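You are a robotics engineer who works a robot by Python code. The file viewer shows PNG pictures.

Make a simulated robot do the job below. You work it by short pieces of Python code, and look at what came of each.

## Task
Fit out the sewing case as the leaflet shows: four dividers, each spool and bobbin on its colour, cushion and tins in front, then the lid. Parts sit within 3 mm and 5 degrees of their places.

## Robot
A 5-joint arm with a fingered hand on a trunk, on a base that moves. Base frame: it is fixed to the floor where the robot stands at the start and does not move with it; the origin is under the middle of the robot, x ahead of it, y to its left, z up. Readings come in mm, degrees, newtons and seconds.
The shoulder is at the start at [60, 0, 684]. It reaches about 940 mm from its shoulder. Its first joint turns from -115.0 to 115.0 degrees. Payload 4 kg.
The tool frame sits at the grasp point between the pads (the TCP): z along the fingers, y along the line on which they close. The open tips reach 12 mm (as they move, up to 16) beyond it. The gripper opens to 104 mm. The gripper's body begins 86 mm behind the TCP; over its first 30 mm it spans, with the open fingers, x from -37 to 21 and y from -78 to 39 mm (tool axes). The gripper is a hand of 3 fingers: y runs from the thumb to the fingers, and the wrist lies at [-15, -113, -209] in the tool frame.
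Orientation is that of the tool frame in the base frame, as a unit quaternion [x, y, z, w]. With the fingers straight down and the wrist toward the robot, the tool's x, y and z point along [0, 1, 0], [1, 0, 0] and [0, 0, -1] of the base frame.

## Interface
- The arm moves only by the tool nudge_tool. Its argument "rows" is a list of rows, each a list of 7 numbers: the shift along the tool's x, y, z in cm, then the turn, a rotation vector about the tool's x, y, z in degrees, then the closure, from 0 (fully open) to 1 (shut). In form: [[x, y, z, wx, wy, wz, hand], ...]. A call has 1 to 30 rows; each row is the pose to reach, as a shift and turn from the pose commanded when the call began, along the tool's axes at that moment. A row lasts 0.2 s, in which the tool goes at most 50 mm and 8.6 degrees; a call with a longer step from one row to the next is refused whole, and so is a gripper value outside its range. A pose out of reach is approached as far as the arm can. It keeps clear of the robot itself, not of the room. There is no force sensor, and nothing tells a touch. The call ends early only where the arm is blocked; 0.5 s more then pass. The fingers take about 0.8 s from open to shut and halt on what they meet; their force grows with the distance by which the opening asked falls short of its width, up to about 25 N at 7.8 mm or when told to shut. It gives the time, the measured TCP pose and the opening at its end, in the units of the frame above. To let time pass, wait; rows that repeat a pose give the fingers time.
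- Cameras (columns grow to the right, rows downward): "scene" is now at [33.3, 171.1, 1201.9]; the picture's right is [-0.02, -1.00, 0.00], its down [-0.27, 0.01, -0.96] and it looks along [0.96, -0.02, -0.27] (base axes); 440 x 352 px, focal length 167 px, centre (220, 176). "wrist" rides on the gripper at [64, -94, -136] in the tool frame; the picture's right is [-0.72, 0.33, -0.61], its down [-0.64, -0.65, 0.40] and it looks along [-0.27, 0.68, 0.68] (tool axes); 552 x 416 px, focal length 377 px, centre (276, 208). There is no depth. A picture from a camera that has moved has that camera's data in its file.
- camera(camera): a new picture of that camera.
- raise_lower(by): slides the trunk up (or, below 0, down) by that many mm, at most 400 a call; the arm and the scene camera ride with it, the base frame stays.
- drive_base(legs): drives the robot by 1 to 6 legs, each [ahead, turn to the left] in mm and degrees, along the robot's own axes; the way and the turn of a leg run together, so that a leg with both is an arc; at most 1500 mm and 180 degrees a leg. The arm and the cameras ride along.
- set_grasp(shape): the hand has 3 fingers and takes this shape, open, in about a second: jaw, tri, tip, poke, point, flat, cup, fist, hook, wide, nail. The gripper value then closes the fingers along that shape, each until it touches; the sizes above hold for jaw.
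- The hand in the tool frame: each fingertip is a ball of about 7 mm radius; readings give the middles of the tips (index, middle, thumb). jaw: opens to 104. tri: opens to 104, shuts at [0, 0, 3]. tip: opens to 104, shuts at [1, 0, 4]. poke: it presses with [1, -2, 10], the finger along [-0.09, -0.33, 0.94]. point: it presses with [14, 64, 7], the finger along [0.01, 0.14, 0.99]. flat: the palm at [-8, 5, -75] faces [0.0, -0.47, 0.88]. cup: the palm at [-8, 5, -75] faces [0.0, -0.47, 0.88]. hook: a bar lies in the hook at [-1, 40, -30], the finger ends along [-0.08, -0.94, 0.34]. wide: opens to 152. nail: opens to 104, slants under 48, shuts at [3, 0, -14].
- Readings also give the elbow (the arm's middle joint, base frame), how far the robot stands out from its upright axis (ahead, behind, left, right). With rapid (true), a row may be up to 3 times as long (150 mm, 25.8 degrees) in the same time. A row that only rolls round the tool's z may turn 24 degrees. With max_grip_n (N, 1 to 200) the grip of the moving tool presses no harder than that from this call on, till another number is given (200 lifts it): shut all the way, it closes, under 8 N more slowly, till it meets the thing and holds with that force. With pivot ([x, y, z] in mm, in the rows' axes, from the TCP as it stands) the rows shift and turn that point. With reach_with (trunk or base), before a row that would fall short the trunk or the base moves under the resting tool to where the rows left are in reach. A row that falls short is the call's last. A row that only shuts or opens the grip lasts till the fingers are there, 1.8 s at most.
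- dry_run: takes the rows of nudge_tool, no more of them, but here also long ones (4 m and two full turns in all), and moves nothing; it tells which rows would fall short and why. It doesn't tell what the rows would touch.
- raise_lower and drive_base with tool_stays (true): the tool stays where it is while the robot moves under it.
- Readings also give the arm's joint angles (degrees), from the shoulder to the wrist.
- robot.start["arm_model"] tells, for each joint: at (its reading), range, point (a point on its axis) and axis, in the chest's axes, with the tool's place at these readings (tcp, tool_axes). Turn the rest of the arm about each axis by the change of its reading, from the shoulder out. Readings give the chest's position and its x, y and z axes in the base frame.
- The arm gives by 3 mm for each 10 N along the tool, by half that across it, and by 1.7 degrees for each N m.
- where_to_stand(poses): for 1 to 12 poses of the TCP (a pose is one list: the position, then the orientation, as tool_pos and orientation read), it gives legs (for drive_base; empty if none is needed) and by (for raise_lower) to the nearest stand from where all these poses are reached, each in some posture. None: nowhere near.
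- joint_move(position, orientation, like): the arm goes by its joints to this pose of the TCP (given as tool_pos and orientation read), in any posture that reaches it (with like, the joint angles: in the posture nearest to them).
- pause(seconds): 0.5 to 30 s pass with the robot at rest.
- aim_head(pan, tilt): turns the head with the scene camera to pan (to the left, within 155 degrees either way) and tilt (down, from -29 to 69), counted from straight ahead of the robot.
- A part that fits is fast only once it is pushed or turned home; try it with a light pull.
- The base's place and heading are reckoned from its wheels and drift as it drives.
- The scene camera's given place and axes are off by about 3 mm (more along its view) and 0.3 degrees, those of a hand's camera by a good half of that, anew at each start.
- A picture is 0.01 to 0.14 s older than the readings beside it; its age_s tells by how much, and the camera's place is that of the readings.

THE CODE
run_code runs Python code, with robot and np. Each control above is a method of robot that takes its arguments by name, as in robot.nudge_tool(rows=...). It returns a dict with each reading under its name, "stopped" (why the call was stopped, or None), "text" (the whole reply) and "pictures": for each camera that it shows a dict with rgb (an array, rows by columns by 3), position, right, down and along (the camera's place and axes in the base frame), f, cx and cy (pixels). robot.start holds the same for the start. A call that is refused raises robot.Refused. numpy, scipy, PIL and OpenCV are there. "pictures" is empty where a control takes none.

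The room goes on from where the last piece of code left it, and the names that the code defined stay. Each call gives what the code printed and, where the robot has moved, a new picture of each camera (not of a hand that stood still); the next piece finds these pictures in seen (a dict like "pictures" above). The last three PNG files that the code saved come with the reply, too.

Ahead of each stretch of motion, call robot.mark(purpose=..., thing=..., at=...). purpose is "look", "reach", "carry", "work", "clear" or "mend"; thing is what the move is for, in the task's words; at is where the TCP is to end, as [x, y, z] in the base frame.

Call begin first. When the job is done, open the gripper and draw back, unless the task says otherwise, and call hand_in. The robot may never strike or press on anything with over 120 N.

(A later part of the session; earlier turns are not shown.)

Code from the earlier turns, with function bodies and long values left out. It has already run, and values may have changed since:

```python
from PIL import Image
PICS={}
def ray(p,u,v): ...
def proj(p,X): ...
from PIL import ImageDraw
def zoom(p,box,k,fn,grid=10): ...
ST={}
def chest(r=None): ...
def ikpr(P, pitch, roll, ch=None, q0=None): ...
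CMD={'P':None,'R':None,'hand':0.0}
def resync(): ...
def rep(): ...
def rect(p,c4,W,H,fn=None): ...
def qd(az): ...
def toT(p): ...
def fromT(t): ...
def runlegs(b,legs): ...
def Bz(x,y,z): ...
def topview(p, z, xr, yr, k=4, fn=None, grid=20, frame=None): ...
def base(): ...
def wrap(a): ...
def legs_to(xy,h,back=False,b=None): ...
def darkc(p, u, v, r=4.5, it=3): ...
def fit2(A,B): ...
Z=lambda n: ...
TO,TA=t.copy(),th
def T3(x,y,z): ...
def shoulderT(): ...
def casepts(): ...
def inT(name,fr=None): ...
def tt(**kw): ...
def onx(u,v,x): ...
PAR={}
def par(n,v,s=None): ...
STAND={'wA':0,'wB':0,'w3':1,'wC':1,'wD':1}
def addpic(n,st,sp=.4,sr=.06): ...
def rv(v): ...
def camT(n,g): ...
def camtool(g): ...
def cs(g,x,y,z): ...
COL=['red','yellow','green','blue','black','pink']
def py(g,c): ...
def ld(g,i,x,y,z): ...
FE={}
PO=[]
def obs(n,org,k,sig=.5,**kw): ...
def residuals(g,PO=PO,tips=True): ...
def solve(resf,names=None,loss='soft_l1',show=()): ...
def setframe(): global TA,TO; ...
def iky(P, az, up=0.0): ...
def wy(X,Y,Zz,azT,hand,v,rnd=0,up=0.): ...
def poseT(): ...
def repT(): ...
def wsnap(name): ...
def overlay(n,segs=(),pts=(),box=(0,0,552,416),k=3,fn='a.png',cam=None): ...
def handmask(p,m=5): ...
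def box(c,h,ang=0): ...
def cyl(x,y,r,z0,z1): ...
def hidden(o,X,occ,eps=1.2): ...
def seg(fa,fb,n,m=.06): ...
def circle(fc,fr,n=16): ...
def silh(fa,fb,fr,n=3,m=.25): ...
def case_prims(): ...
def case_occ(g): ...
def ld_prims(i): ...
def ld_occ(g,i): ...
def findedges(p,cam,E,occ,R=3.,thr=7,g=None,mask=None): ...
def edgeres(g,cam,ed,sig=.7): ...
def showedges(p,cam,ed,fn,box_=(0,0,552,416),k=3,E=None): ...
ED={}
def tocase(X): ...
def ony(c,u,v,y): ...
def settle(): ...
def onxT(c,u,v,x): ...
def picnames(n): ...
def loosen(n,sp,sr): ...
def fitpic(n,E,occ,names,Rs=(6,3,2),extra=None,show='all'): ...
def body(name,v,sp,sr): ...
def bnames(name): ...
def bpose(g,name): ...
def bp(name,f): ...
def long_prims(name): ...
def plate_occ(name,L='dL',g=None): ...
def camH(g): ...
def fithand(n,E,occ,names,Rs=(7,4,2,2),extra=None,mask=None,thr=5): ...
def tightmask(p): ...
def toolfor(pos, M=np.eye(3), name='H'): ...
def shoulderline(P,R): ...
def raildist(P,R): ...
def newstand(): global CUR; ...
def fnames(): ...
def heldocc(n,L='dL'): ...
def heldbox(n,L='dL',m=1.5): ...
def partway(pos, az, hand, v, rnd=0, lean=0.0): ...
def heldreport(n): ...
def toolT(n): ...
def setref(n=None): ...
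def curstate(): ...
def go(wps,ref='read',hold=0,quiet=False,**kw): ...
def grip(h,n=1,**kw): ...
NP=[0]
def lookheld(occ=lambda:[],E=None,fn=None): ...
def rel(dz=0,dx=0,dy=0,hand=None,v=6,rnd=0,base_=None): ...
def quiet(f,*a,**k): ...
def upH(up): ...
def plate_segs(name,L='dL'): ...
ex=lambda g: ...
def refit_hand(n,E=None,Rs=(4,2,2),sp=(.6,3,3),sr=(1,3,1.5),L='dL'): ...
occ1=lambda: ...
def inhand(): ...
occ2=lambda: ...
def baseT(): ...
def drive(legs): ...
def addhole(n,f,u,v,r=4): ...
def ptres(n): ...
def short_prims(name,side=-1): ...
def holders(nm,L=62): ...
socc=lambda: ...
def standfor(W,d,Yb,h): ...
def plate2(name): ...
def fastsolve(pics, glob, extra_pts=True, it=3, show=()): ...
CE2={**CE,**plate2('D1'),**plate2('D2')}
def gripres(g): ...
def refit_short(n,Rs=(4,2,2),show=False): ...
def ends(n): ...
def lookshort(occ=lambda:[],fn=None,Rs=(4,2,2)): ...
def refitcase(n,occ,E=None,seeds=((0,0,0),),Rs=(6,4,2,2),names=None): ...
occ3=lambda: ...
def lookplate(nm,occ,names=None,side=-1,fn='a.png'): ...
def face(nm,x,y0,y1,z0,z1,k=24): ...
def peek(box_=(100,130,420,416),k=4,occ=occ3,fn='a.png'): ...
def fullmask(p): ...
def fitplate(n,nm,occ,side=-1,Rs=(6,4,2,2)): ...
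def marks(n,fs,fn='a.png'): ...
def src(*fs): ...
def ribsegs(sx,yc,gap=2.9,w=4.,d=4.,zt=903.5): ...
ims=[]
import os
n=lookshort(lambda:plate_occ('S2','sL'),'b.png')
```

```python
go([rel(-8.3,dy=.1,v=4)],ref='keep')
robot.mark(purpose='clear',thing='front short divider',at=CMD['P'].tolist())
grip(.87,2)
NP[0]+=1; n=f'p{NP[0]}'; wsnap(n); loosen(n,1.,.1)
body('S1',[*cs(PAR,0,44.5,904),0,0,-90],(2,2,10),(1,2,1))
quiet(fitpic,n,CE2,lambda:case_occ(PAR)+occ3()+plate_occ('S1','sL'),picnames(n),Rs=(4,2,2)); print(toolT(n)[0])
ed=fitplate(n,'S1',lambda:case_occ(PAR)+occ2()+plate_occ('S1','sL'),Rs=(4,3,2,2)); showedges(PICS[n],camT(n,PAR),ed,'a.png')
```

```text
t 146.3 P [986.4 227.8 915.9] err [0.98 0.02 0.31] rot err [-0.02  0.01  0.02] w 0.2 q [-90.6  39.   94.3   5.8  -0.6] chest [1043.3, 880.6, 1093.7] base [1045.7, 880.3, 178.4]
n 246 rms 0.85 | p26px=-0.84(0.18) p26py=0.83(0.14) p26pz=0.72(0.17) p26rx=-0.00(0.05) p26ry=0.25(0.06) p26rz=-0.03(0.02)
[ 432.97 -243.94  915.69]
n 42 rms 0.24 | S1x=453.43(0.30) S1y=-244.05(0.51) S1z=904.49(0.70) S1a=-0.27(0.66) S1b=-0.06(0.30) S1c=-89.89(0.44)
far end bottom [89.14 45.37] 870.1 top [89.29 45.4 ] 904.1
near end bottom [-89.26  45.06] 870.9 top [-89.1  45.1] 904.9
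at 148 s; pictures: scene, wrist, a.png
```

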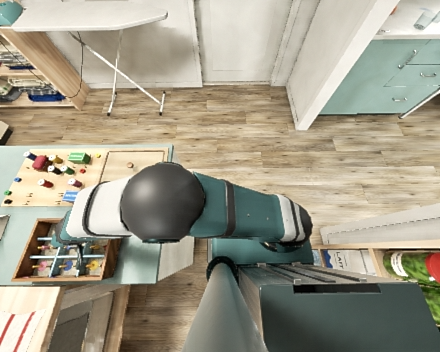

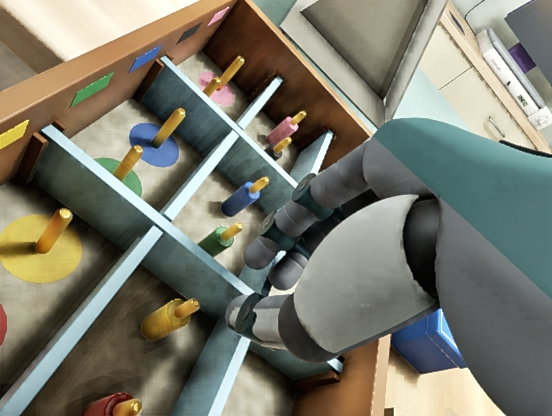

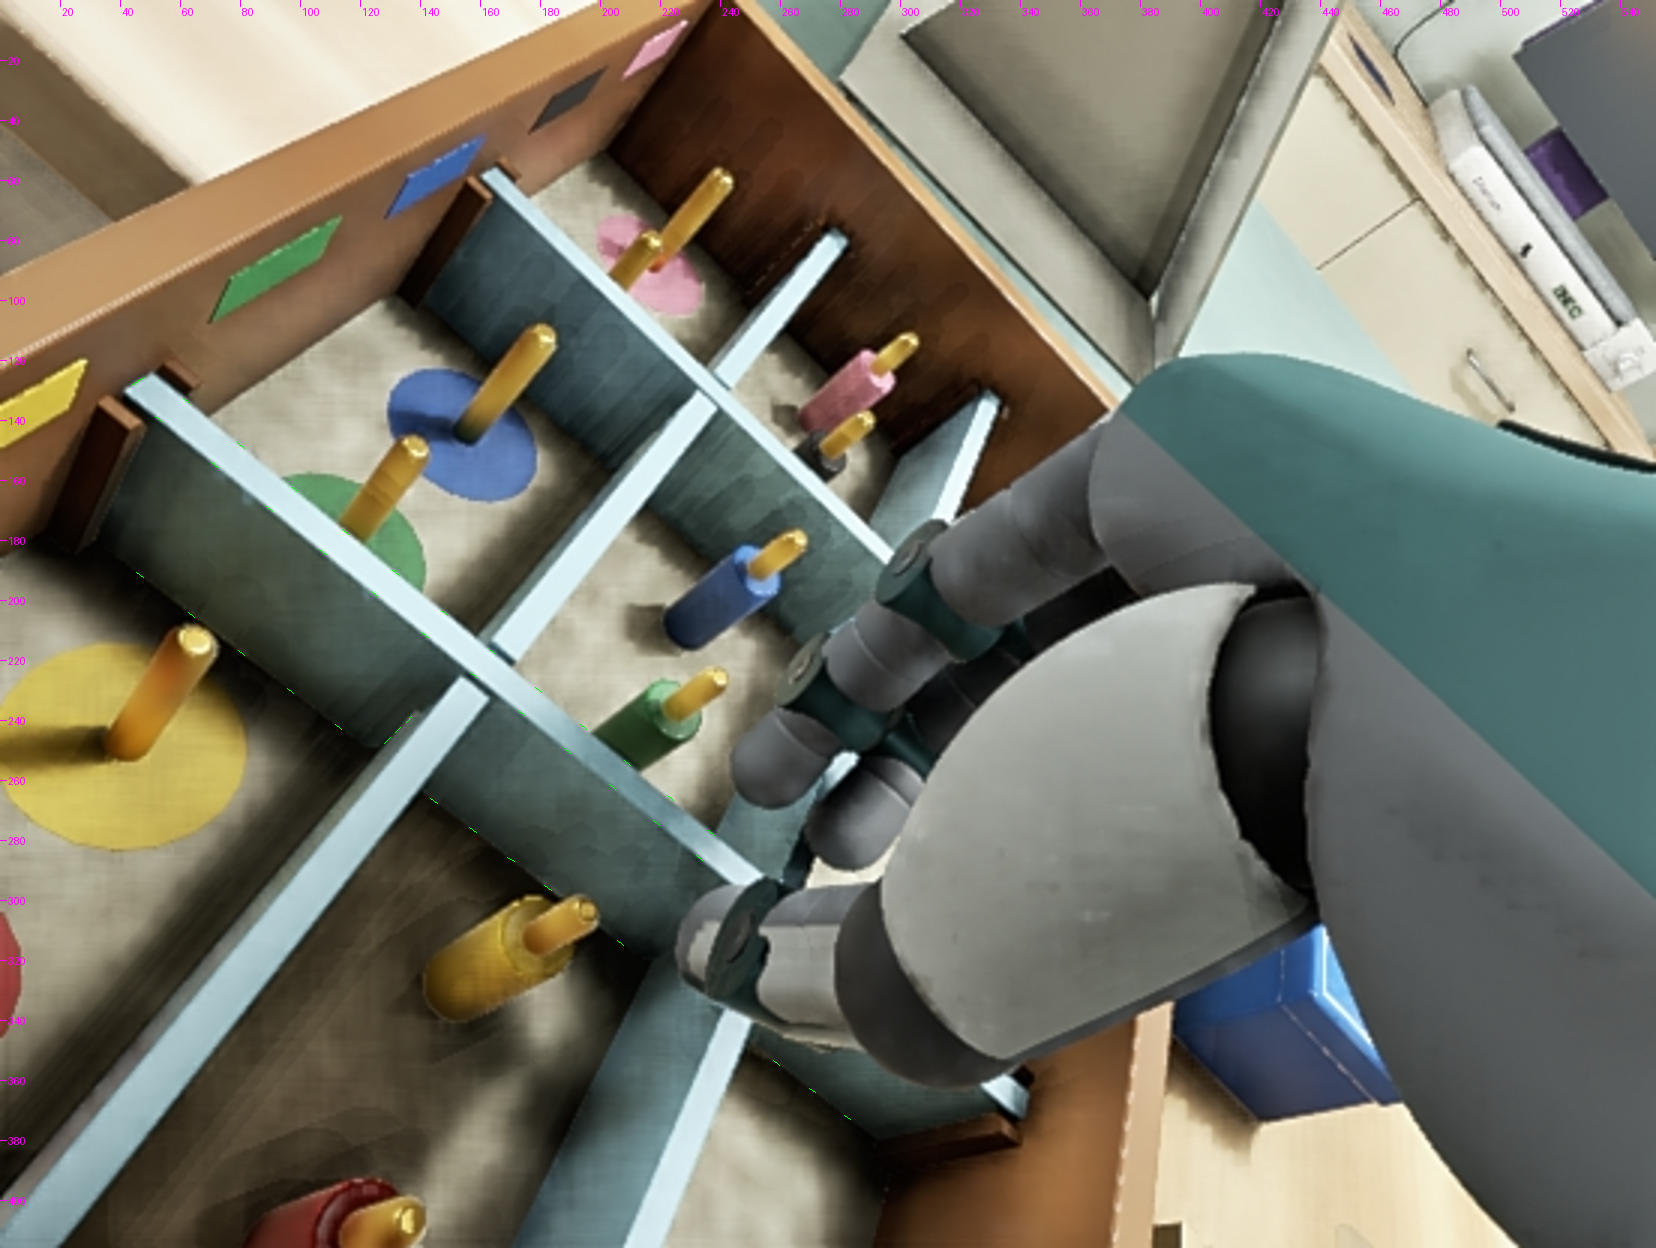

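```python
occ4=lambda:occ3()+plate_occ('S1','sL')
def crop(n,X,hw=50,hh=40,k=6,gam=.75):
    c=camT(n,PAR); u,v=proj(c,X)[0]; bx=(int(u)-hw,int(v)-hh,int(u)+hw,int(v)+hh)
    a=zoom(PICS[n],bx,k,None,10); a=Image.fromarray((255*(np.array(a)/255.)**gam).astype(np.uint8)); ImageDraw.Draw(a).text((20,hh*2*k-15),n,fill=(255,0,0)); return np.array(a)
def views(X,names=None,m=25):
    out=[]
    for n in (names or PICS):
        if n not in STAND: continue
        c=camT(n,PAR); d=(X-c['position'])@c['along']
        if d<30: continue
        u,v=proj(c,X)[0]
        if m<u<552-m and m<v<416-m and not handmask(PICS[n])[int(v),int(u)]: out.append((round(float(np.linalg.norm(X-c['position']))),n))
    return sorted(out)
def sheet(L,nc,fn):
    while len(L)%nc: L=L+[np.zeros_like(L[0])]
    Image.fromarray(np.vstack([np.hstack(L[i:i+nc]) for i in range(0,len(L),nc)])).save(fn)
Xr=np.array([207.9,-495.6,891]); V=views(Xr); print(V)
sheet([crop(n,Xr,66,55,5) for _,n in V[:4]],2,'a.png')
Xc=np.array([112,-553,885.]); V=views(Xc,m=0); print(V)
sheet([crop(n,Xc,66,55,5) for _,n in V[:4]],2,'b.png')
for c_ in COL: print(c_,views(FE['bo_'+c_](PAR))[:4])
```

```text
[(157, 'wV'), (258, 'wW'), (299, 'wU'), (307, 'wO'), (387, 'wR'), (393, 'wA'), (414, 'w3'), (416, 'wB')]
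[(388, 'wA'), (398, 'w3'), (446, 'wR')]
red [(318, 'wR'), (393, 'wB')]
yellow [(320, 'wR'), (395, 'wB')]
green [(468, 'w3'), (528, 'wR')]
blue [(416, 'wA'), (442, 'w3'), (516, 'wR')]
black [(441, 'wA'), (515, 'wR'), (572, 'wX')]
pink [(333, 'wR'), (405, 'wB'), (415, 'wA')]
at 148 s; pictures: a.png, b.png
```

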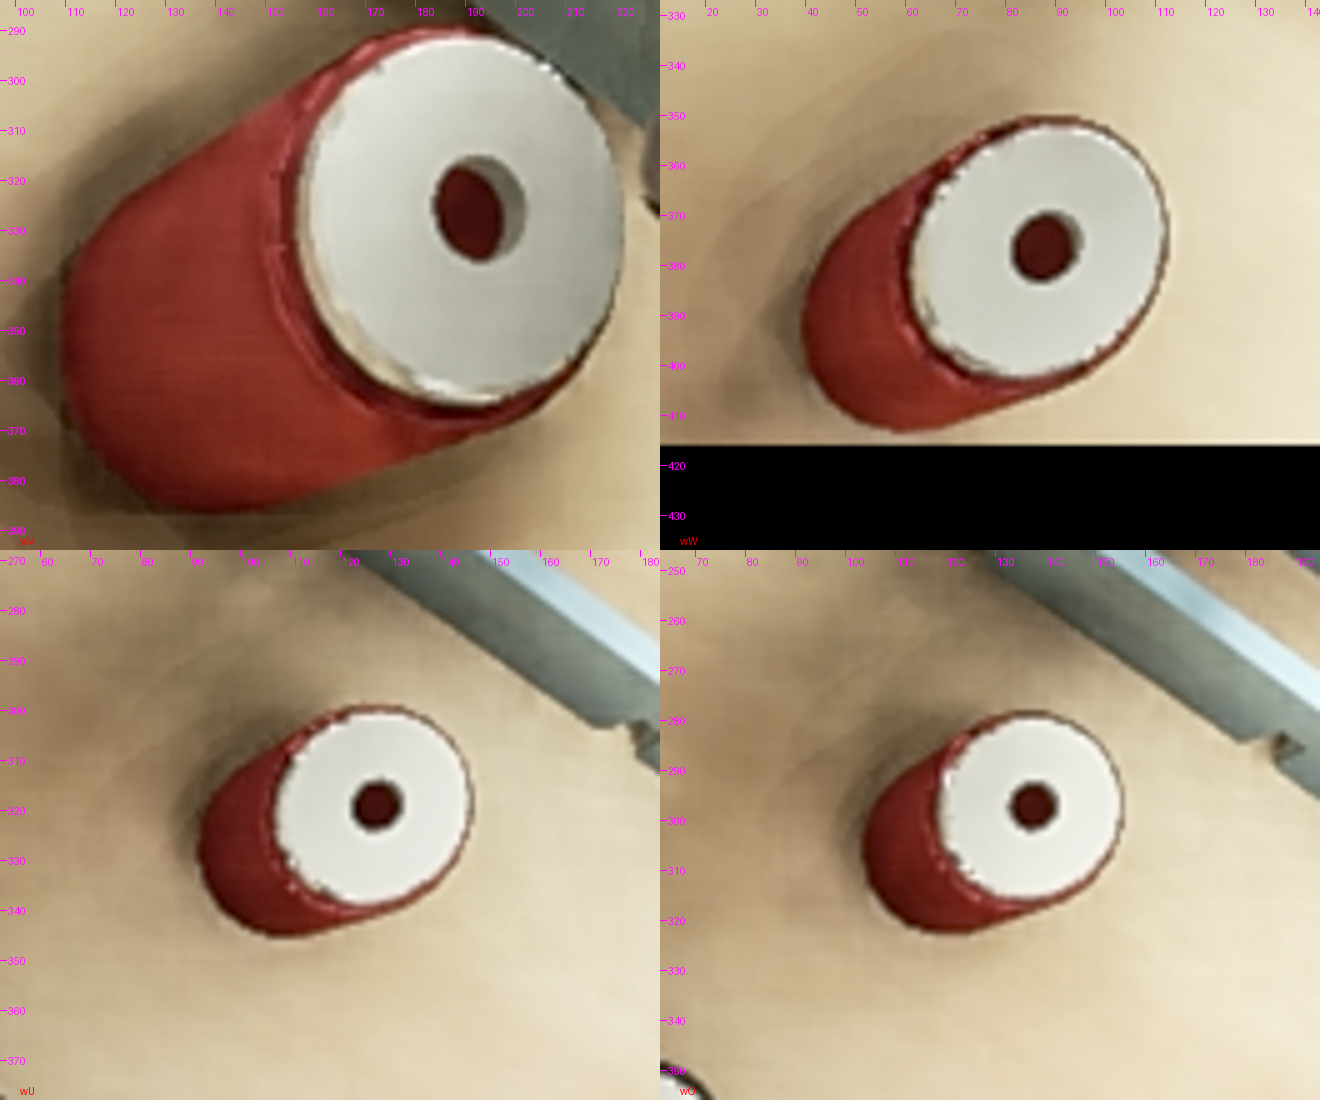

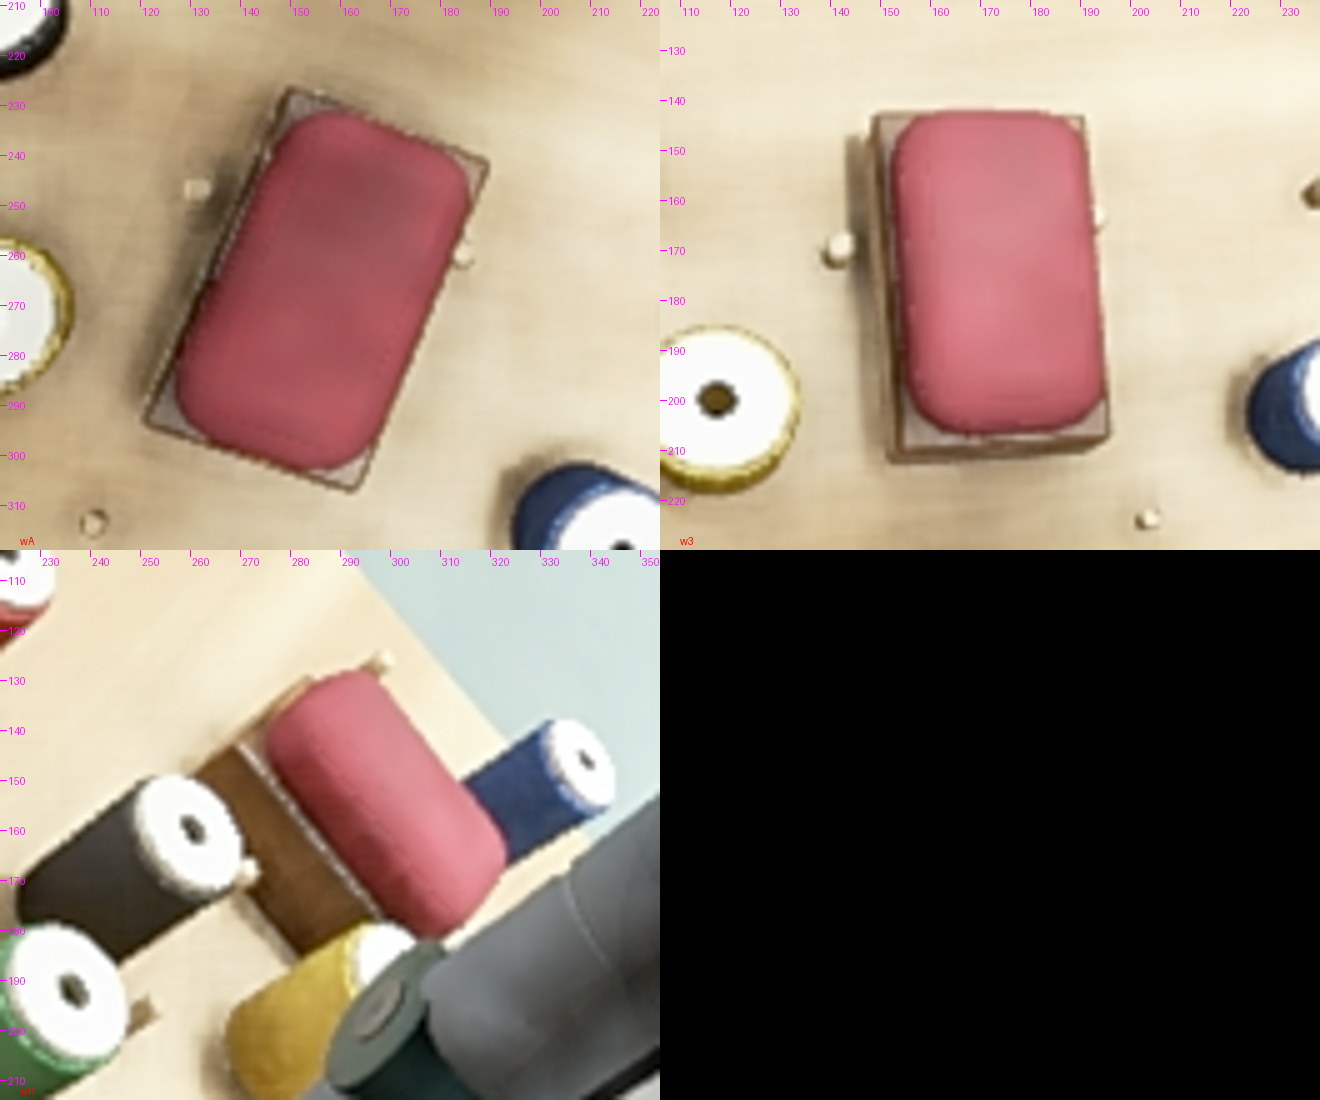

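```python
def arc(nm,fr,fz,side,n=7,half=70):
    # part of a circle round the body's z axis: side +1 faces the camera, -1 faces away
    t=np.radians(np.linspace(-half,half,n))+(0 if side>0 else np.pi)
    def f(g,c):
        o,M=bpose(g,nm); d=M.T@(c['position']-o); a=np.arctan2(d[1],d[0])+t
        U=np.c_[np.cos(a),np.sin(a),0*a]; V=np.c_[-np.sin(a),np.cos(a),0*a]
        return o+(fr(g)*U+[0,0,fz(g)])@M.T,V@M.T
    return f
for k,v,s in (('spR',14.4,1),('spF',13,1),('spH',44,1),('spB',40,2),('spRb',14.2,1),('sph',3.6,1),('spft',2.5,1)): par(k,v,s)
def spool_prims(nm):
    return {nm+'far':arc(nm,lambda g:g['spF'],lambda g:0,-1,11,88),
     nm+'near':arc(nm,lambda g:g['spF'],lambda g:-g['spft'],1,8,65),
     nm+'hn':arc(nm,lambda g:g['sph'],lambda g:0,1,5,70),
     nm+'hf':arc(nm,lambda g:g['sph'],lambda g:-g['spft'],-1,3,35),
     nm+'sil':silh(bp(nm,lambda g:(0,0,-7)),bp(nm,lambda g:(0,0,-37)),lambda g:g['spR'],7,.02),
     nm+'bot':arc(nm,lambda g:g['spRb'],lambda g:-g['spB'],1,11,70)}
body('Q',[207.9,-495.6,912.8,0,0,0],(2,2,1.5),.001)
NS=['wV','wW','wU','wO']
for R_ in (3,2,1.5):
    eds={n:findedges(PICS[n],camT(n,PAR),spool_prims('Q'),[],R_,thr=5) for n in NS}
    for n in NS:
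        for k in 'uv': 
            if n+k not in PAR: par(n+k,0,.7)
    def camo(n,g): c=camT(n,g); return dict(c,cx=c['cx']+g[n+'u'],cy=c['cy']+g[n+'v'])
    solve(lambda g:np.concatenate([edgeres(g,camo(n,g),eds[n],.4) for n in NS]),['Qx','Qy','Qz','spR','spF','spB','spRb','sph','spft']+[n+k for n in NS for k in 'uv'],show='all')
showedges(PICS['wV'],camo('wV',PAR),eds['wV'],'a.png',(95,275,235,400),8)
print(robot.start['arm_model'])
```

```text
n 189 rms 2.12 | Qx=206.99(0.26) Qy=-495.23(0.22) Qz=914.67(0.61) spR=13.89(0.06) spF=12.16(0.06) spB=40.66(0.53) spRb=13.72(0.10) sph=3.41(0.06) spft=1.93(0.30) wVu=-0.88(0.54) wVv=0.52(0.49) wWu=-0.23(0.37) wWv=-0.86(0.34) wUu=0.70(0.29) wUv=-0.49(0.26) wOu=0.75(0.27) wOv=-0.46(0.24)
n 194 rms 1.36 | Qx=207.40(0.25) Qy=-495.43(0.22) Qz=913.89(0.59) spR=13.99(0.06) spF=11.96(0.06) spB=40.47(0.50) spRb=13.81(0.09) sph=3.46(0.06) spft=2.19(0.26) wVu=-0.12(0.53) wVv=0.47(0.48) wWu=-0.63(0.37) wWv=-0.48(0.33) wUu=0.31(0.29) wUv=-0.36(0.25) wOu=0.37(0.27) wOv=-0.36(0.23)
n 196 rms 0.95 | Qx=207.49(0.25) Qy=-495.45(0.22) Qz=913.72(0.58) spR=14.04(0.06) spF=11.95(0.06) spB=39.85(0.46) spRb=13.91(0.09) sph=3.48(0.06) spft=2.30(0.25) wVu=0.01(0.53) wVv=0.42(0.48) wWu=-0.70(0.36) wWv=-0.46(0.33) wUu=0.25(0.29) wUv=-0.32(0.25) wOu=0.35(0.27) wOv=-0.30(0.23)
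{'at': [-2.53, -13.57, 0.0, 35.3, 0.0, 64.15, 5.23], 'range': [[-112.0, 112.0], [-18.0, 155.0], [0.0, 0.0], [2.0, 147.0], [0.0, 0.0], [-115.0, 115.0], [-172.0, 172.0]], 'point': [[60.0, 0.0, -99.9], [60.0, -0.1, 0.1], [36.2, -1.1, 99.0], [16.8, -2.0, 338.7], [24.1, -1.7, 458.0], [113.2, 2.2, 682.0], [183.0, 5.3, 687.0]], 'axis': [[0.0, 0.0001, -1.0], [-0.0442, 0.999, 0.0001], [0.0, 0.0, 0.0], [-0.0442, 0.999, 0.0001], [0.0, 0.0, 0.0], [-0.0442, 0.999, 0.0001], [0.9964, 0.0441, 0.0719]], 'slides': [False, False, False, False, False, False, False], 'tcp': [349.4, 31.0, 665.2], 'tool_axes': [[-0.0506, 0.9946, 0.091], [0.5457, -0.0488, 0.8365], [0.8364, 0.0919, -0.5403]]}
at 148 s; pictures: a.png
```

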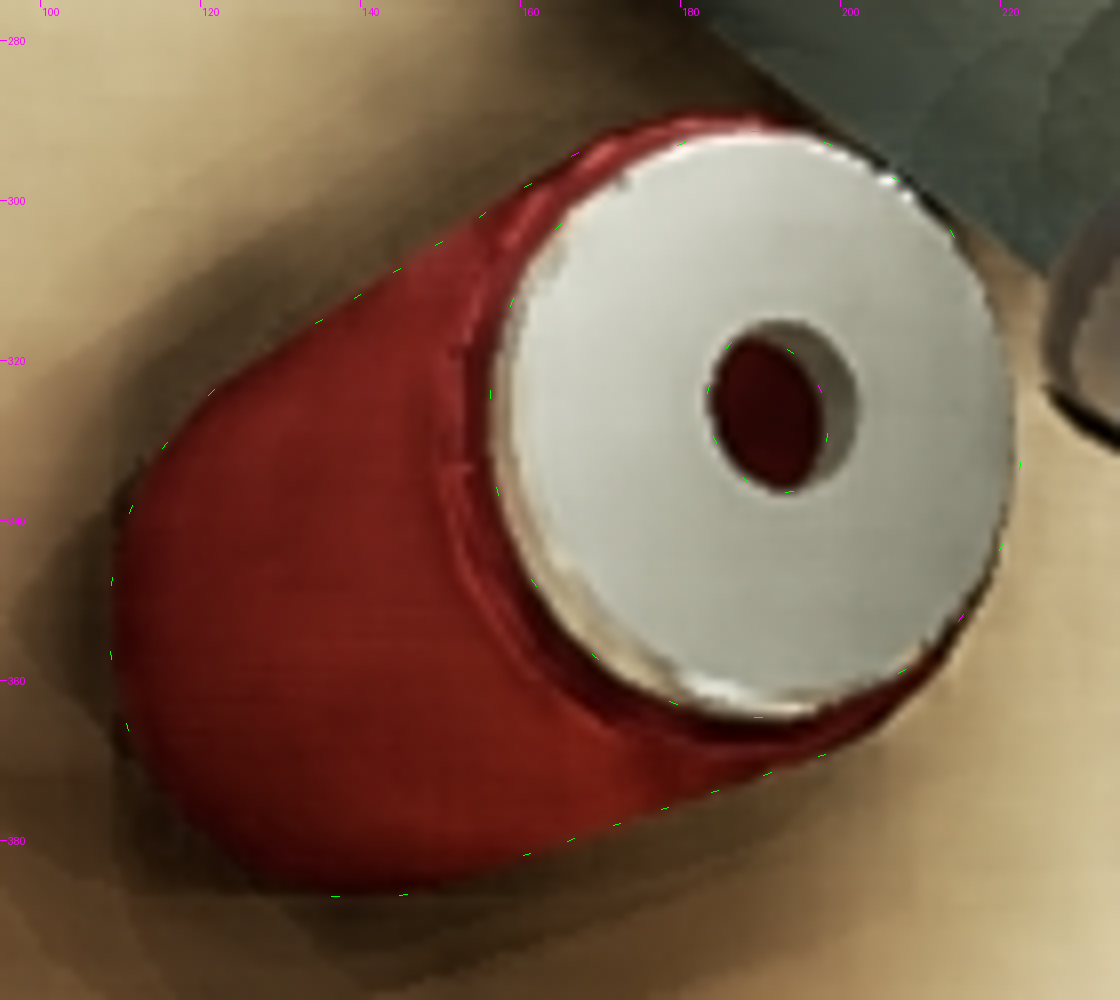

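```python
def polar(az,r,z,hand,v,rnd=0,up=3.5):
    S=shoulderT(); return wy(S[0]+r*np.cos(np.radians(az)),S[1]+r*np.sin(np.radians(az)),z,az,hand,v,rnd,up)
robot.mark(purpose='clear',thing='front short divider',at=T3(432,-243,990).tolist())
go([rel(70,v=30,rnd=35),polar(-110,600,1030,.75,45,80),polar(-150,540,1030,.6,48,120),polar(-188,503,1030,.58,48)],ref='p26'); repT()
robot.mark(purpose='reach',thing='red spool',at=T3(207.5,-495.5,910).tolist())
b=baseT(); print(b)
drive([[b[0]+6,0],[400*np.pi/2,90],[b[1]-400+345-40,0],[40*np.pi/2,90]])
wsnap('xA'); loosen('xA',.8,.1); repT()
marks('xA',('sp','bo','FR','BR','FL','BL','st','bt'))
```

```text
t 153.5 P [ 490.4  970.3 1029.1] err [ 2.36  2.53 -0.9 ] rot err [ 0.24 -0.4  -0.24] w 43.0 q [ 10.1   6.9 122.   10.9  -2.4] chest [1043.8, 881.3, 1093.1] base [1045.7, 880.3, 178.4]
  T: [ -85.06  483.77 1029.1 ] closing az 171.78 up 3.15 tilt -1.59 w 43.0
[ 472.68  410.41 -179.89]
plan [-364.51 -346.65    0.11]
None t 165.6 base T [-398.   -346.05   -5.99]
  T: [ 145.04 -476.28 1029.3 ] closing az -14.02 up 3.18 tilt -1.69 w 43.0
at 166 s; pictures: scene, wrist, a.png
```

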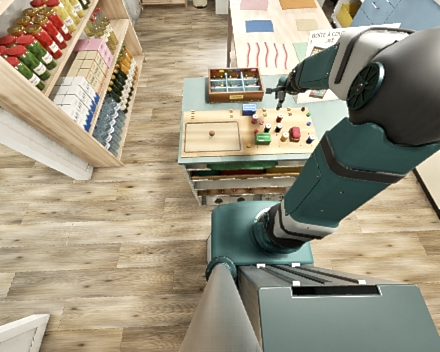

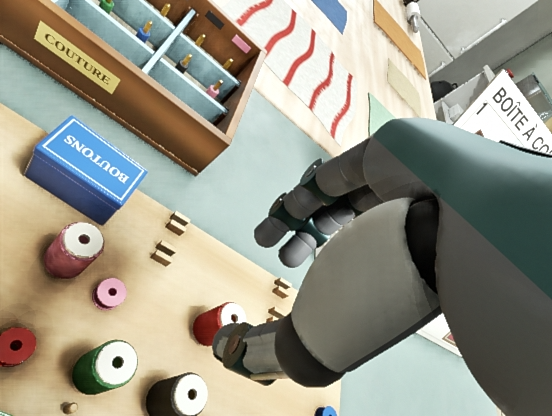

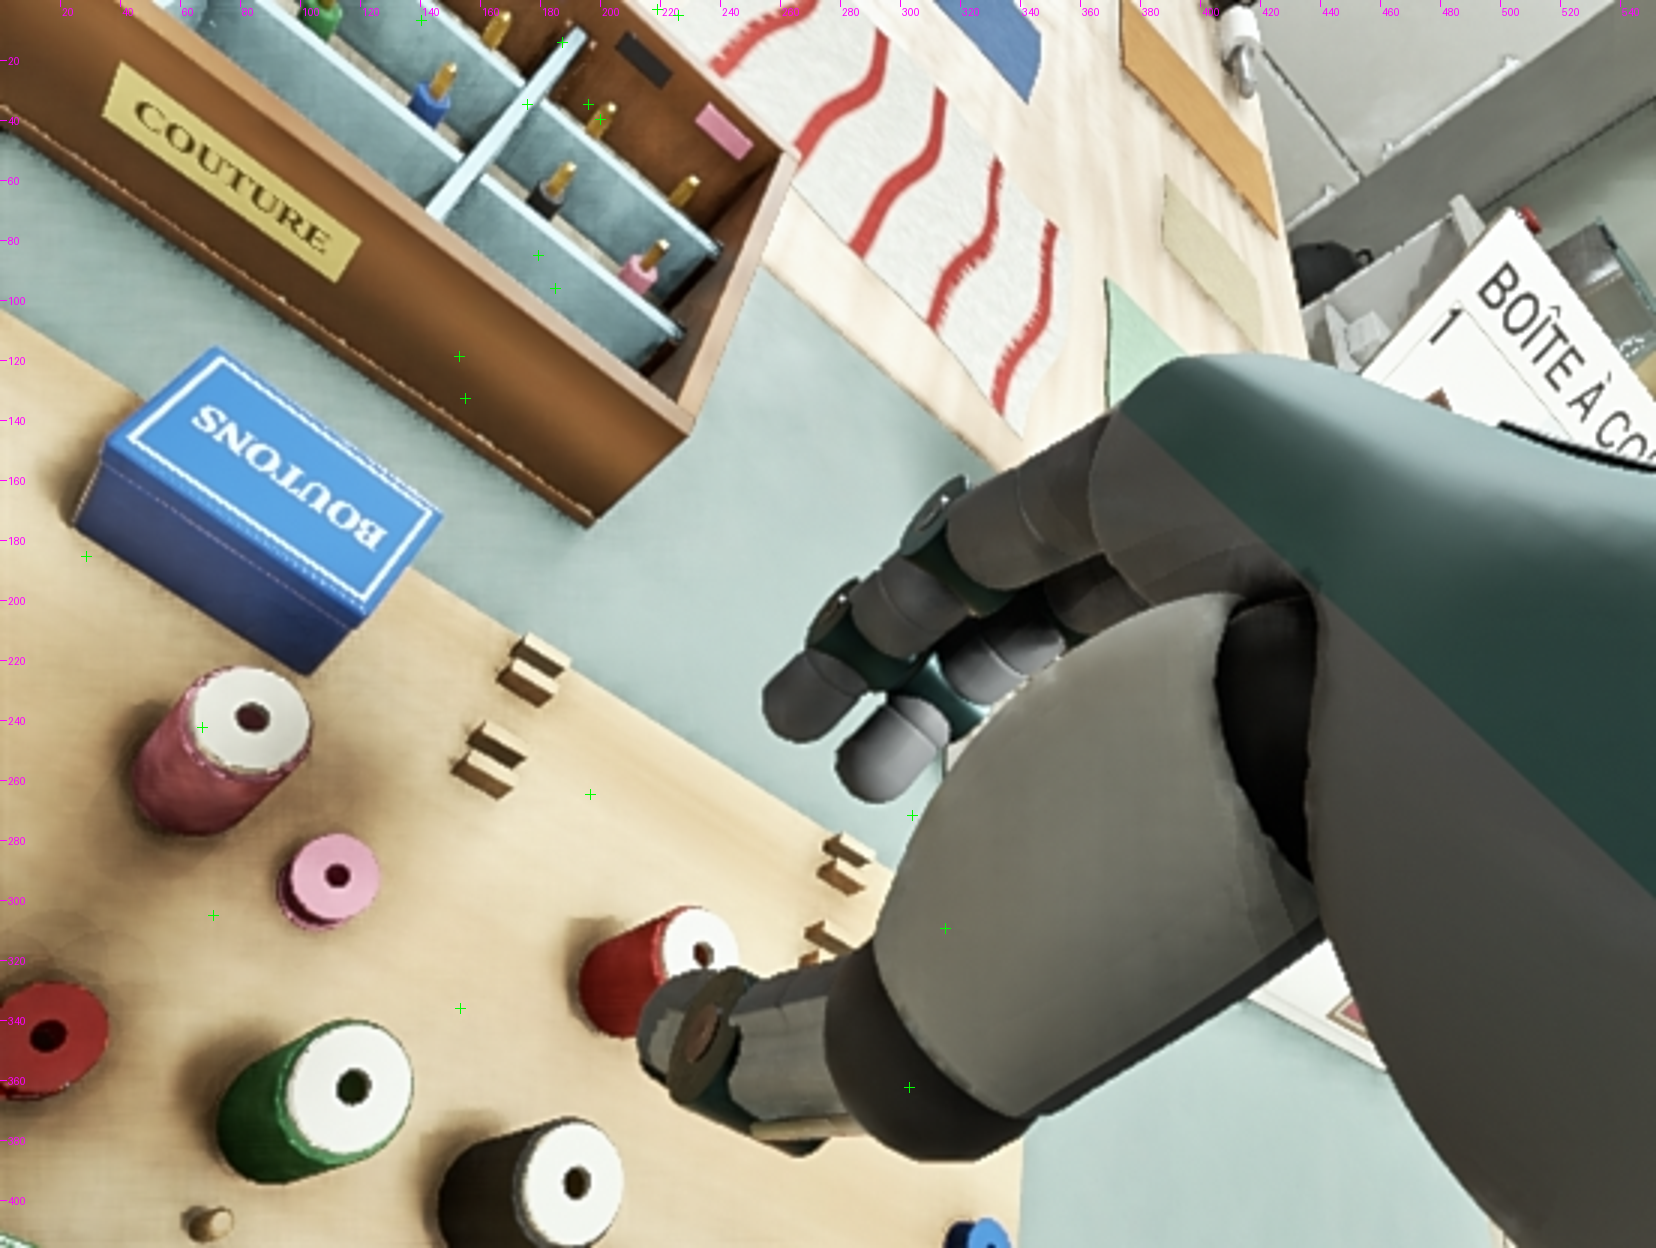

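```python
n='xA'
obs(n,(0,0),3,1.,FRto=(691,433),FRbo=(588,527),BRto=(800,158))
for f,(x,y),r in (('sp_pink',(253,716),4.5),('sp_green',(354,1085),5.5),('sp_black',(577,1182),5),('bo_pink',(338,875),4),('bo_red',(48,1035),5.5),('sp_red',(703,954),3)): addhole(n,f,x/3,y/3,r)
solve(ptres(n),fnames(),show='all'); print(ptres(n)(PAR).round(1))
Lh=[o for o in PO if o[0]==n and o[1][:2] in('sp','bo')]
fitpic(n,CE2,lambda:case_occ(PAR)+occ4(),fnames()+picnames(n),Rs=(4,2,2),extra=lambda g:residuals(g,Lh,False)); print(residuals(PAR,Lh,False))
setframe(); print(baseT(),shoulderT()); repT(); print(toolT(n)[0])
showedges(PICS[n],camT(n,PAR),ED[n],'a.png'); print(ST['text'])
```

```text
n 18 rms 0.77 | ox11=573.51(0.64) oy11=456.28(0.21) oa11=-6.42(0.08)
[-1.9  1.3 -1.   1.   0.3 -0.1 -0.3 -0.7  0.5 -0.1  0.8  0.1  0.1 -0.2 -0.9 -0.1  0.8  0.2]
n 162 rms 1.33 | 
n 161 rms 0.72 | ox11=573.68(1.07) oy11=456.85(0.90) oa11=-6.50(0.10) xApx=-0.01(0.80) xApy=0.03(0.80) xApz=0.10(0.34) xArx=0.08(0.07) xAry=0.09(0.05) xArz=0.01(0.10)
n 161 rms 0.73 | ox11=573.68(1.07) oy11=456.84(0.90) oa11=-6.50(0.10) xApx=-0.01(0.80) xApy=0.03(0.80) xApz=0.10(0.34) xArx=0.08(0.07) xAry=0.09(0.05) xArz=0.01(0.10)
[ 0.32 -0.82  0.46  0.12  0.86  0.73  0.8  -0.24 -0.57 -0.48  1.52  0.69]
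[-383.45 -352.33   -1.2 ] [-327.25 -353.82]
  T: [ 168.57 -436.76 1029.3 ] closing az -9.23 up 3.18 tilt -1.69 w 43.0
[ 168.   -437.25 1028.86]
clock: 165.6
tool_pos: [691.7, 3.8, 1029.3]
orientation: [0.797, 0.603, 0.005, 0.031]
width: 43.0
shape: jaw
fingertips: [[6.4, 29.0, 3.4], [-10.6, 28.8, 4.2], [-1.4, -29.0, 2.7]]
joint angles: [10.1, 6.9, 0.0, 121.9, 0.0, 11.0, -2.4]
elbow: [281.7, 118.9, 1428.2]
trunk travel left (down, up): [-606.0, 384.0]
robot x, y, heading: [152.8, 150.2, -7.7]
stands out: [619.0, 286.0, 326.0, 326.0]
chest position: [149.0, 150.3, 1093.4]
chest axes: [[0.9912, -0.1324, -0.0004], [0.1324, 0.9912, 0.0], [0.0004, -0.0001, 1.0]]
head pan, tilt: [-1.1, 66.0]
cut short: leg 2
at 166 s; pictures: a.png
```

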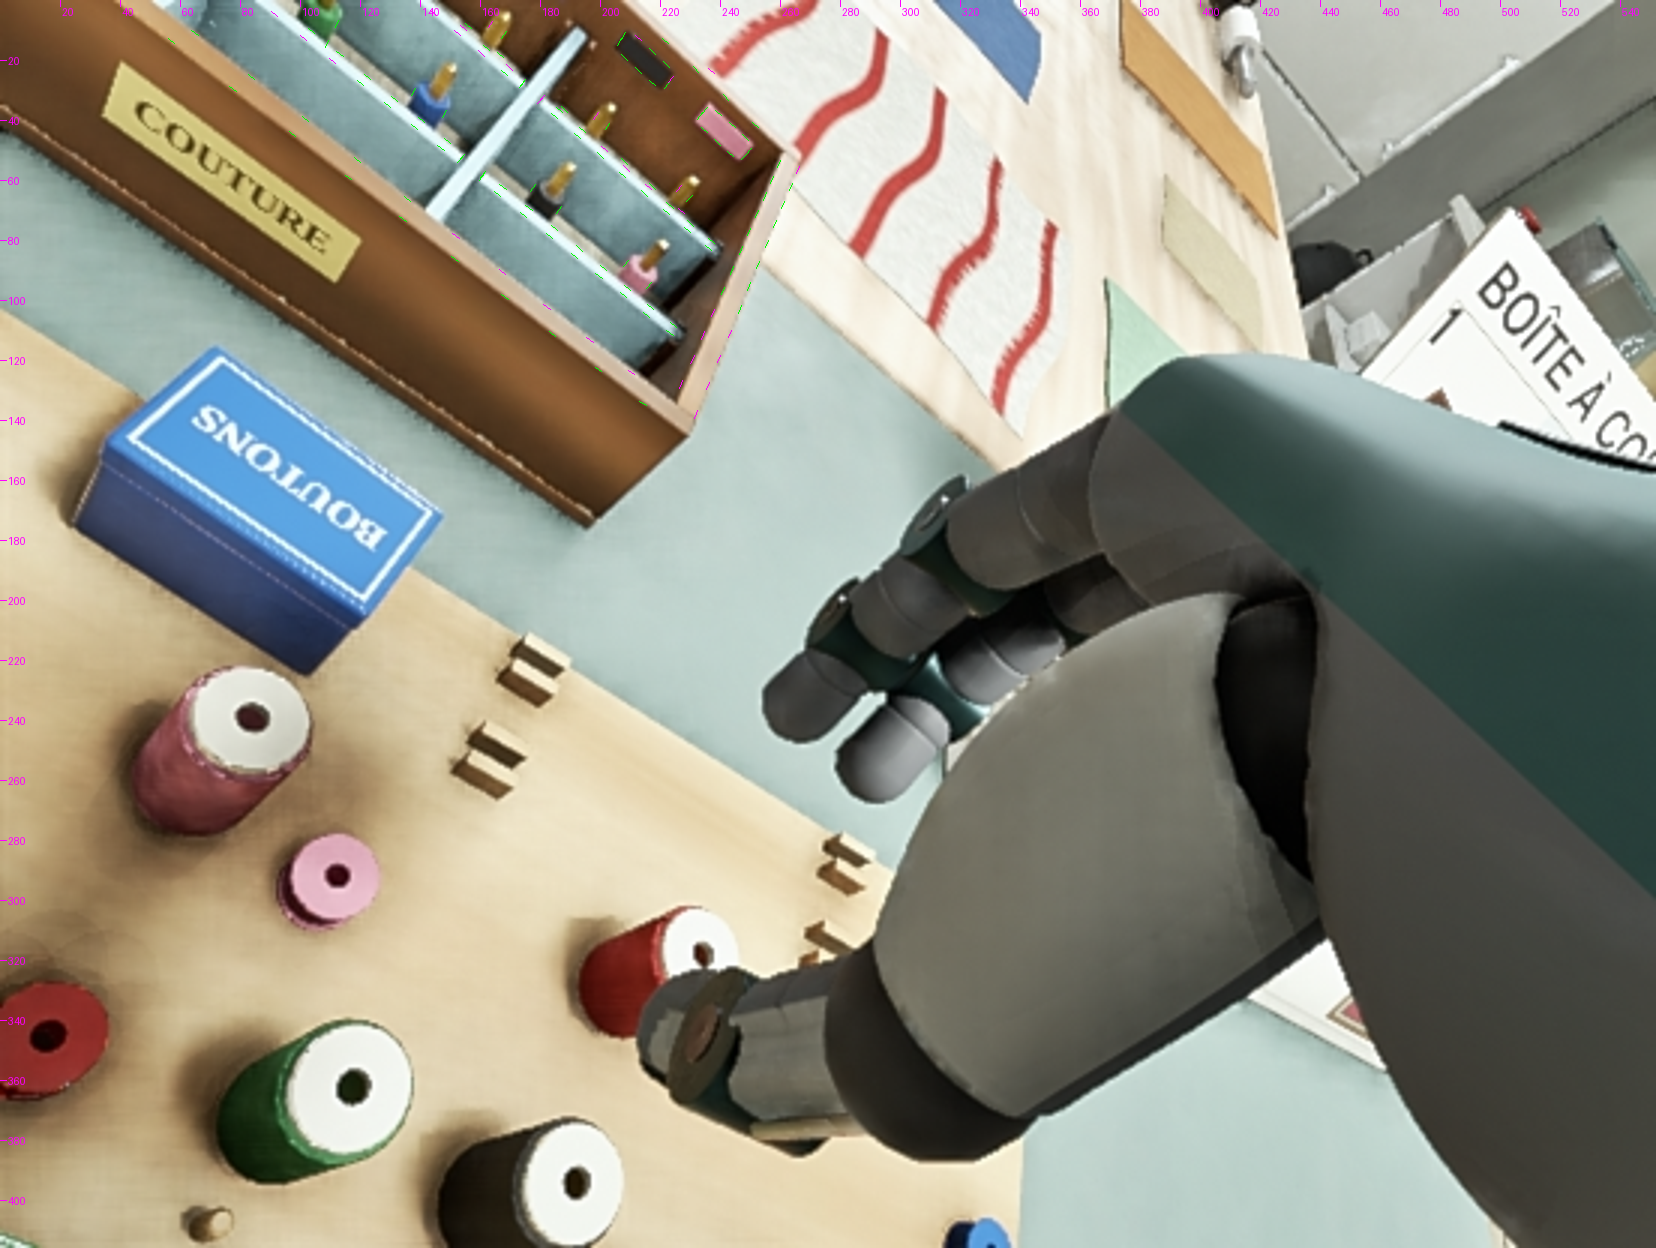

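```python
c0,C0=chest(); ch_=(c0+rv([0,0,TA])@np.array([58,1,0]),rv([0,0,3])@C0)
for nm,X in (('red pin lo',cs(PAR,59.7,112,932)),('red pin hi',cs(PAR,59.7,112,985)),('yellow bobbin',np.array([63.7,-328.1,880])),('blue spool',np.array([74,-616,910]))):
    print(nm,ikpr(T3(*X),139.3,0,ch_))
drive([[58,3]])
n='xB'; wsnap(n); loosen(n,.8,.1); repT()
for c_ in COL: 
    body('P'+c_,[PAR['sp_'+c_+'x'],PAR['sp_'+c_+'y'],913.5,0,0,0],(2,2,.5),.001)
marks(n,('sp','bo','FR','BR','FL','BL','st','bt')); print(ST['text'])
```

```text
red pin lo (array([-9.45, 65.37, 41.5 , 32.43,  0.  ]), np.float64(4.142263047599307e-12))
red pin hi (array([-9.45, 62.76, 37.89, 38.65,  0.  ]), np.float64(3.674883066660698e-11))
yellow bobbin (array([  0.79,  10.15, 157.9 , -28.76,   0.  ]), np.float64(2.5460839292419616e-13))
blue spool (array([ 41.69,  13.94, 139.99, -14.63,   0.  ]), np.float64(1.6077746776921858e-13))
plan [-325.45 -352.03    1.8 ]
None t 167.1 base T [-328.4  -354.92    2.  ]
  T: [ 230.63 -409.06 1030.1 ] closing az -6.21 up 3.11 tilt -1.61 w 43.0
clock: 167.1
tool_pos: [756.5, 24.3, 1030.1]
orientation: [0.781, 0.624, 0.006, 0.03]
width: 43.0
shape: jaw
fingertips: [[6.4, 29.0, 3.4], [-10.6, 28.8, 4.2], [-1.4, -29.0, 2.7]]
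joint angles: [10.1, 6.9, 0.0, 121.9, 0.0, 11.0, -2.4]
elbow: [343.4, 120.3, 1425.5]
trunk travel left (down, up): [-606.0, 384.0]
robot x, y, heading: [207.2, 141.4, -4.5]
stands out: [619.0, 286.0, 326.0, 326.0]
chest position: [208.4, 143.6, 1093.4]
chest axes: [[0.9969, -0.0792, -0.0001], [0.0792, 0.9969, 0.0], [0.0001, 0.0, 1.0]]
head pan, tilt: [-1.1, 66.0]
at 167 s; pictures: scene, wrist, a.png
```

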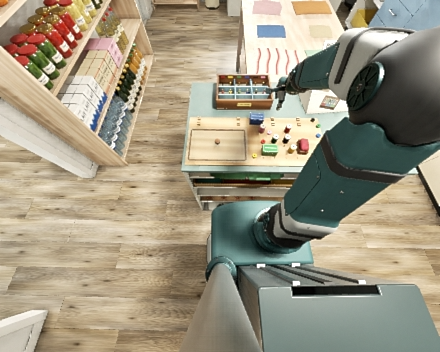

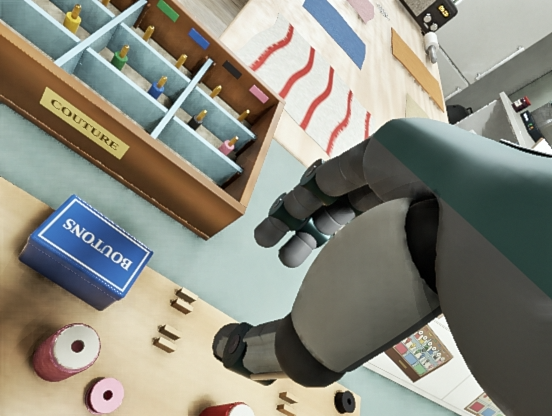

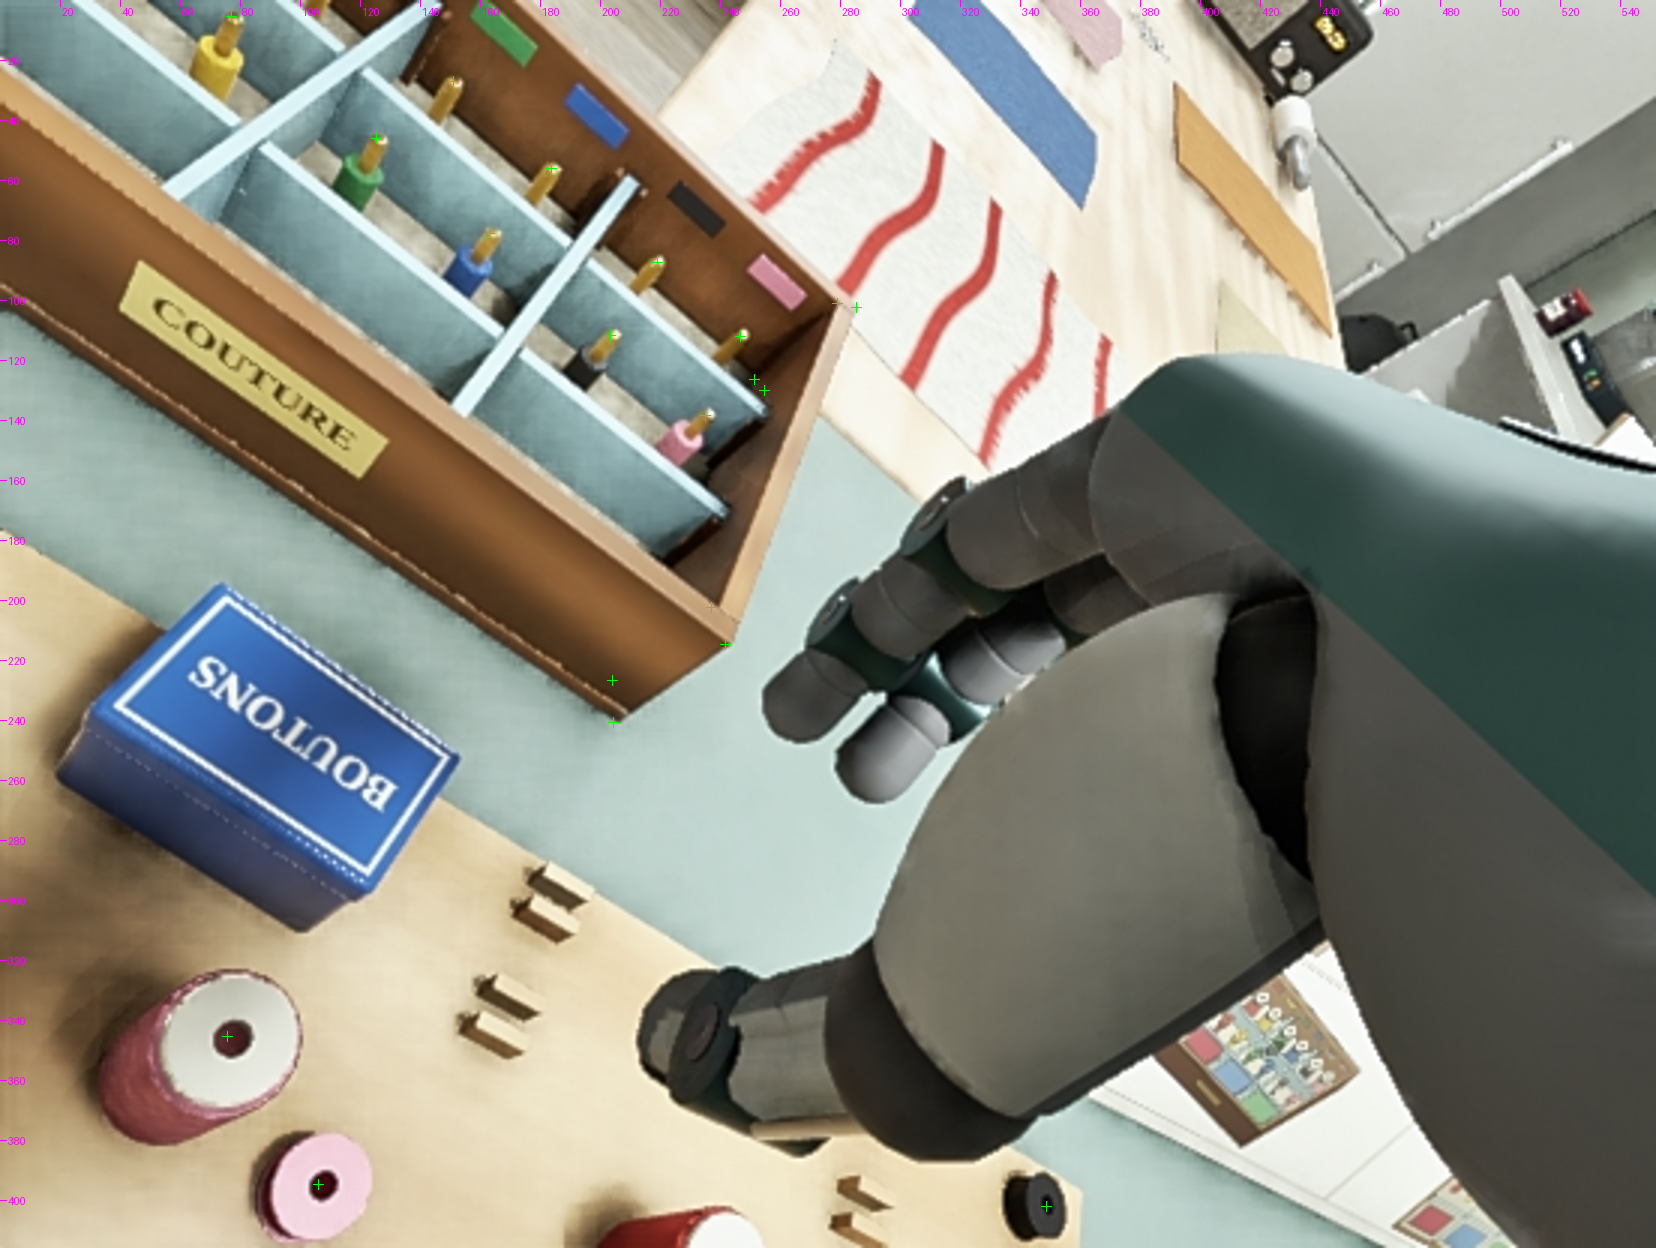

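```python
n='xB'
addhole(n,'sp_pink',232/3,1038/3,5.5); addhole(n,'bo_pink',323/3,1185/3,4.5); obs(n,(0,0),3,1.,FRto=(733,644),BRto=(855,306),bt_yellow=(232,17),bt_green=(380,140))
solve(ptres(n),fnames()); Lh=[o for o in PO if o[0]==n and o[1][:2] in('sp','bo')]
fitpic(n,CE2,lambda:case_occ(PAR)+occ4(),fnames()+picnames(n),Rs=(4,2,2),extra=lambda g:residuals(g,Lh,False)); print(residuals(PAR,Lh,False))
setframe(); print(baseT(),shoulderT()); repT(); print(toolT(n)[0])
ct=dict(camtool(PAR))
def onx(u,v,x):
    o,d=ray(ct,u,v); return o+d*(x-o[0])/d[0]
im=zoom(PICS['xB'],(200,130,380,400),5,None,10); d=ImageDraw.Draw(im)
im2=zoom(PICS['p26'],(200,130,380,400),5,None,10)
for I,nn in ((im,'xB'),(im2,'p26')):
    d=ImageDraw.Draw(I)
    for t in PICS[nn]['tips']:
        u,v=proj(ct,t)[0]; r=7*376.8/((t-ct['position'])@ct['along'])*5; x,y=(u-200)*5,(v-130)*5; d.ellipse([x-r,y-r,x+r,y+r],outline=(0,255,0)); d.point([x,y],fill=(0,255,0))
Image.fromarray((255*(np.hstack([np.array(im),np.array(im2)])/255.)**.65).astype(np.uint8)).save('a.png')
```

```text
n 12 rms 0.68 | 
n 238 rms 1.49 | 
n 231 rms 0.54 | ox12=573.03(1.06) oy12=456.00(0.93) oa12=-6.41(0.11) xBpx=0.00(0.80) xBpy=0.00(0.80) xBpz=-0.22(0.35) xBrx=0.17(0.06) xBry=-0.01(0.05) xBrz=-0.00(0.10)
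n 238 rms 0.54 | ox12=573.06(1.06) oy12=456.01(0.93) oa12=-6.41(0.11) xBpx=0.00(0.80) xBpy=0.00(0.80) xBpz=-0.25(0.34) xBrx=0.17(0.06) xBry=-0.02(0.05) xBrz=-0.00(0.10)
[1.01 0.05 1.66 0.48]
[-328.42 -353.52    1.91] [-267.5  -349.24]
  T: [ 230.52 -408.52 1030.1 ] closing az -6.29 up 3.11 tilt -1.61 w 43.0
[ 229.88 -407.62 1029.14]
at 167 s; pictures: a.png
```

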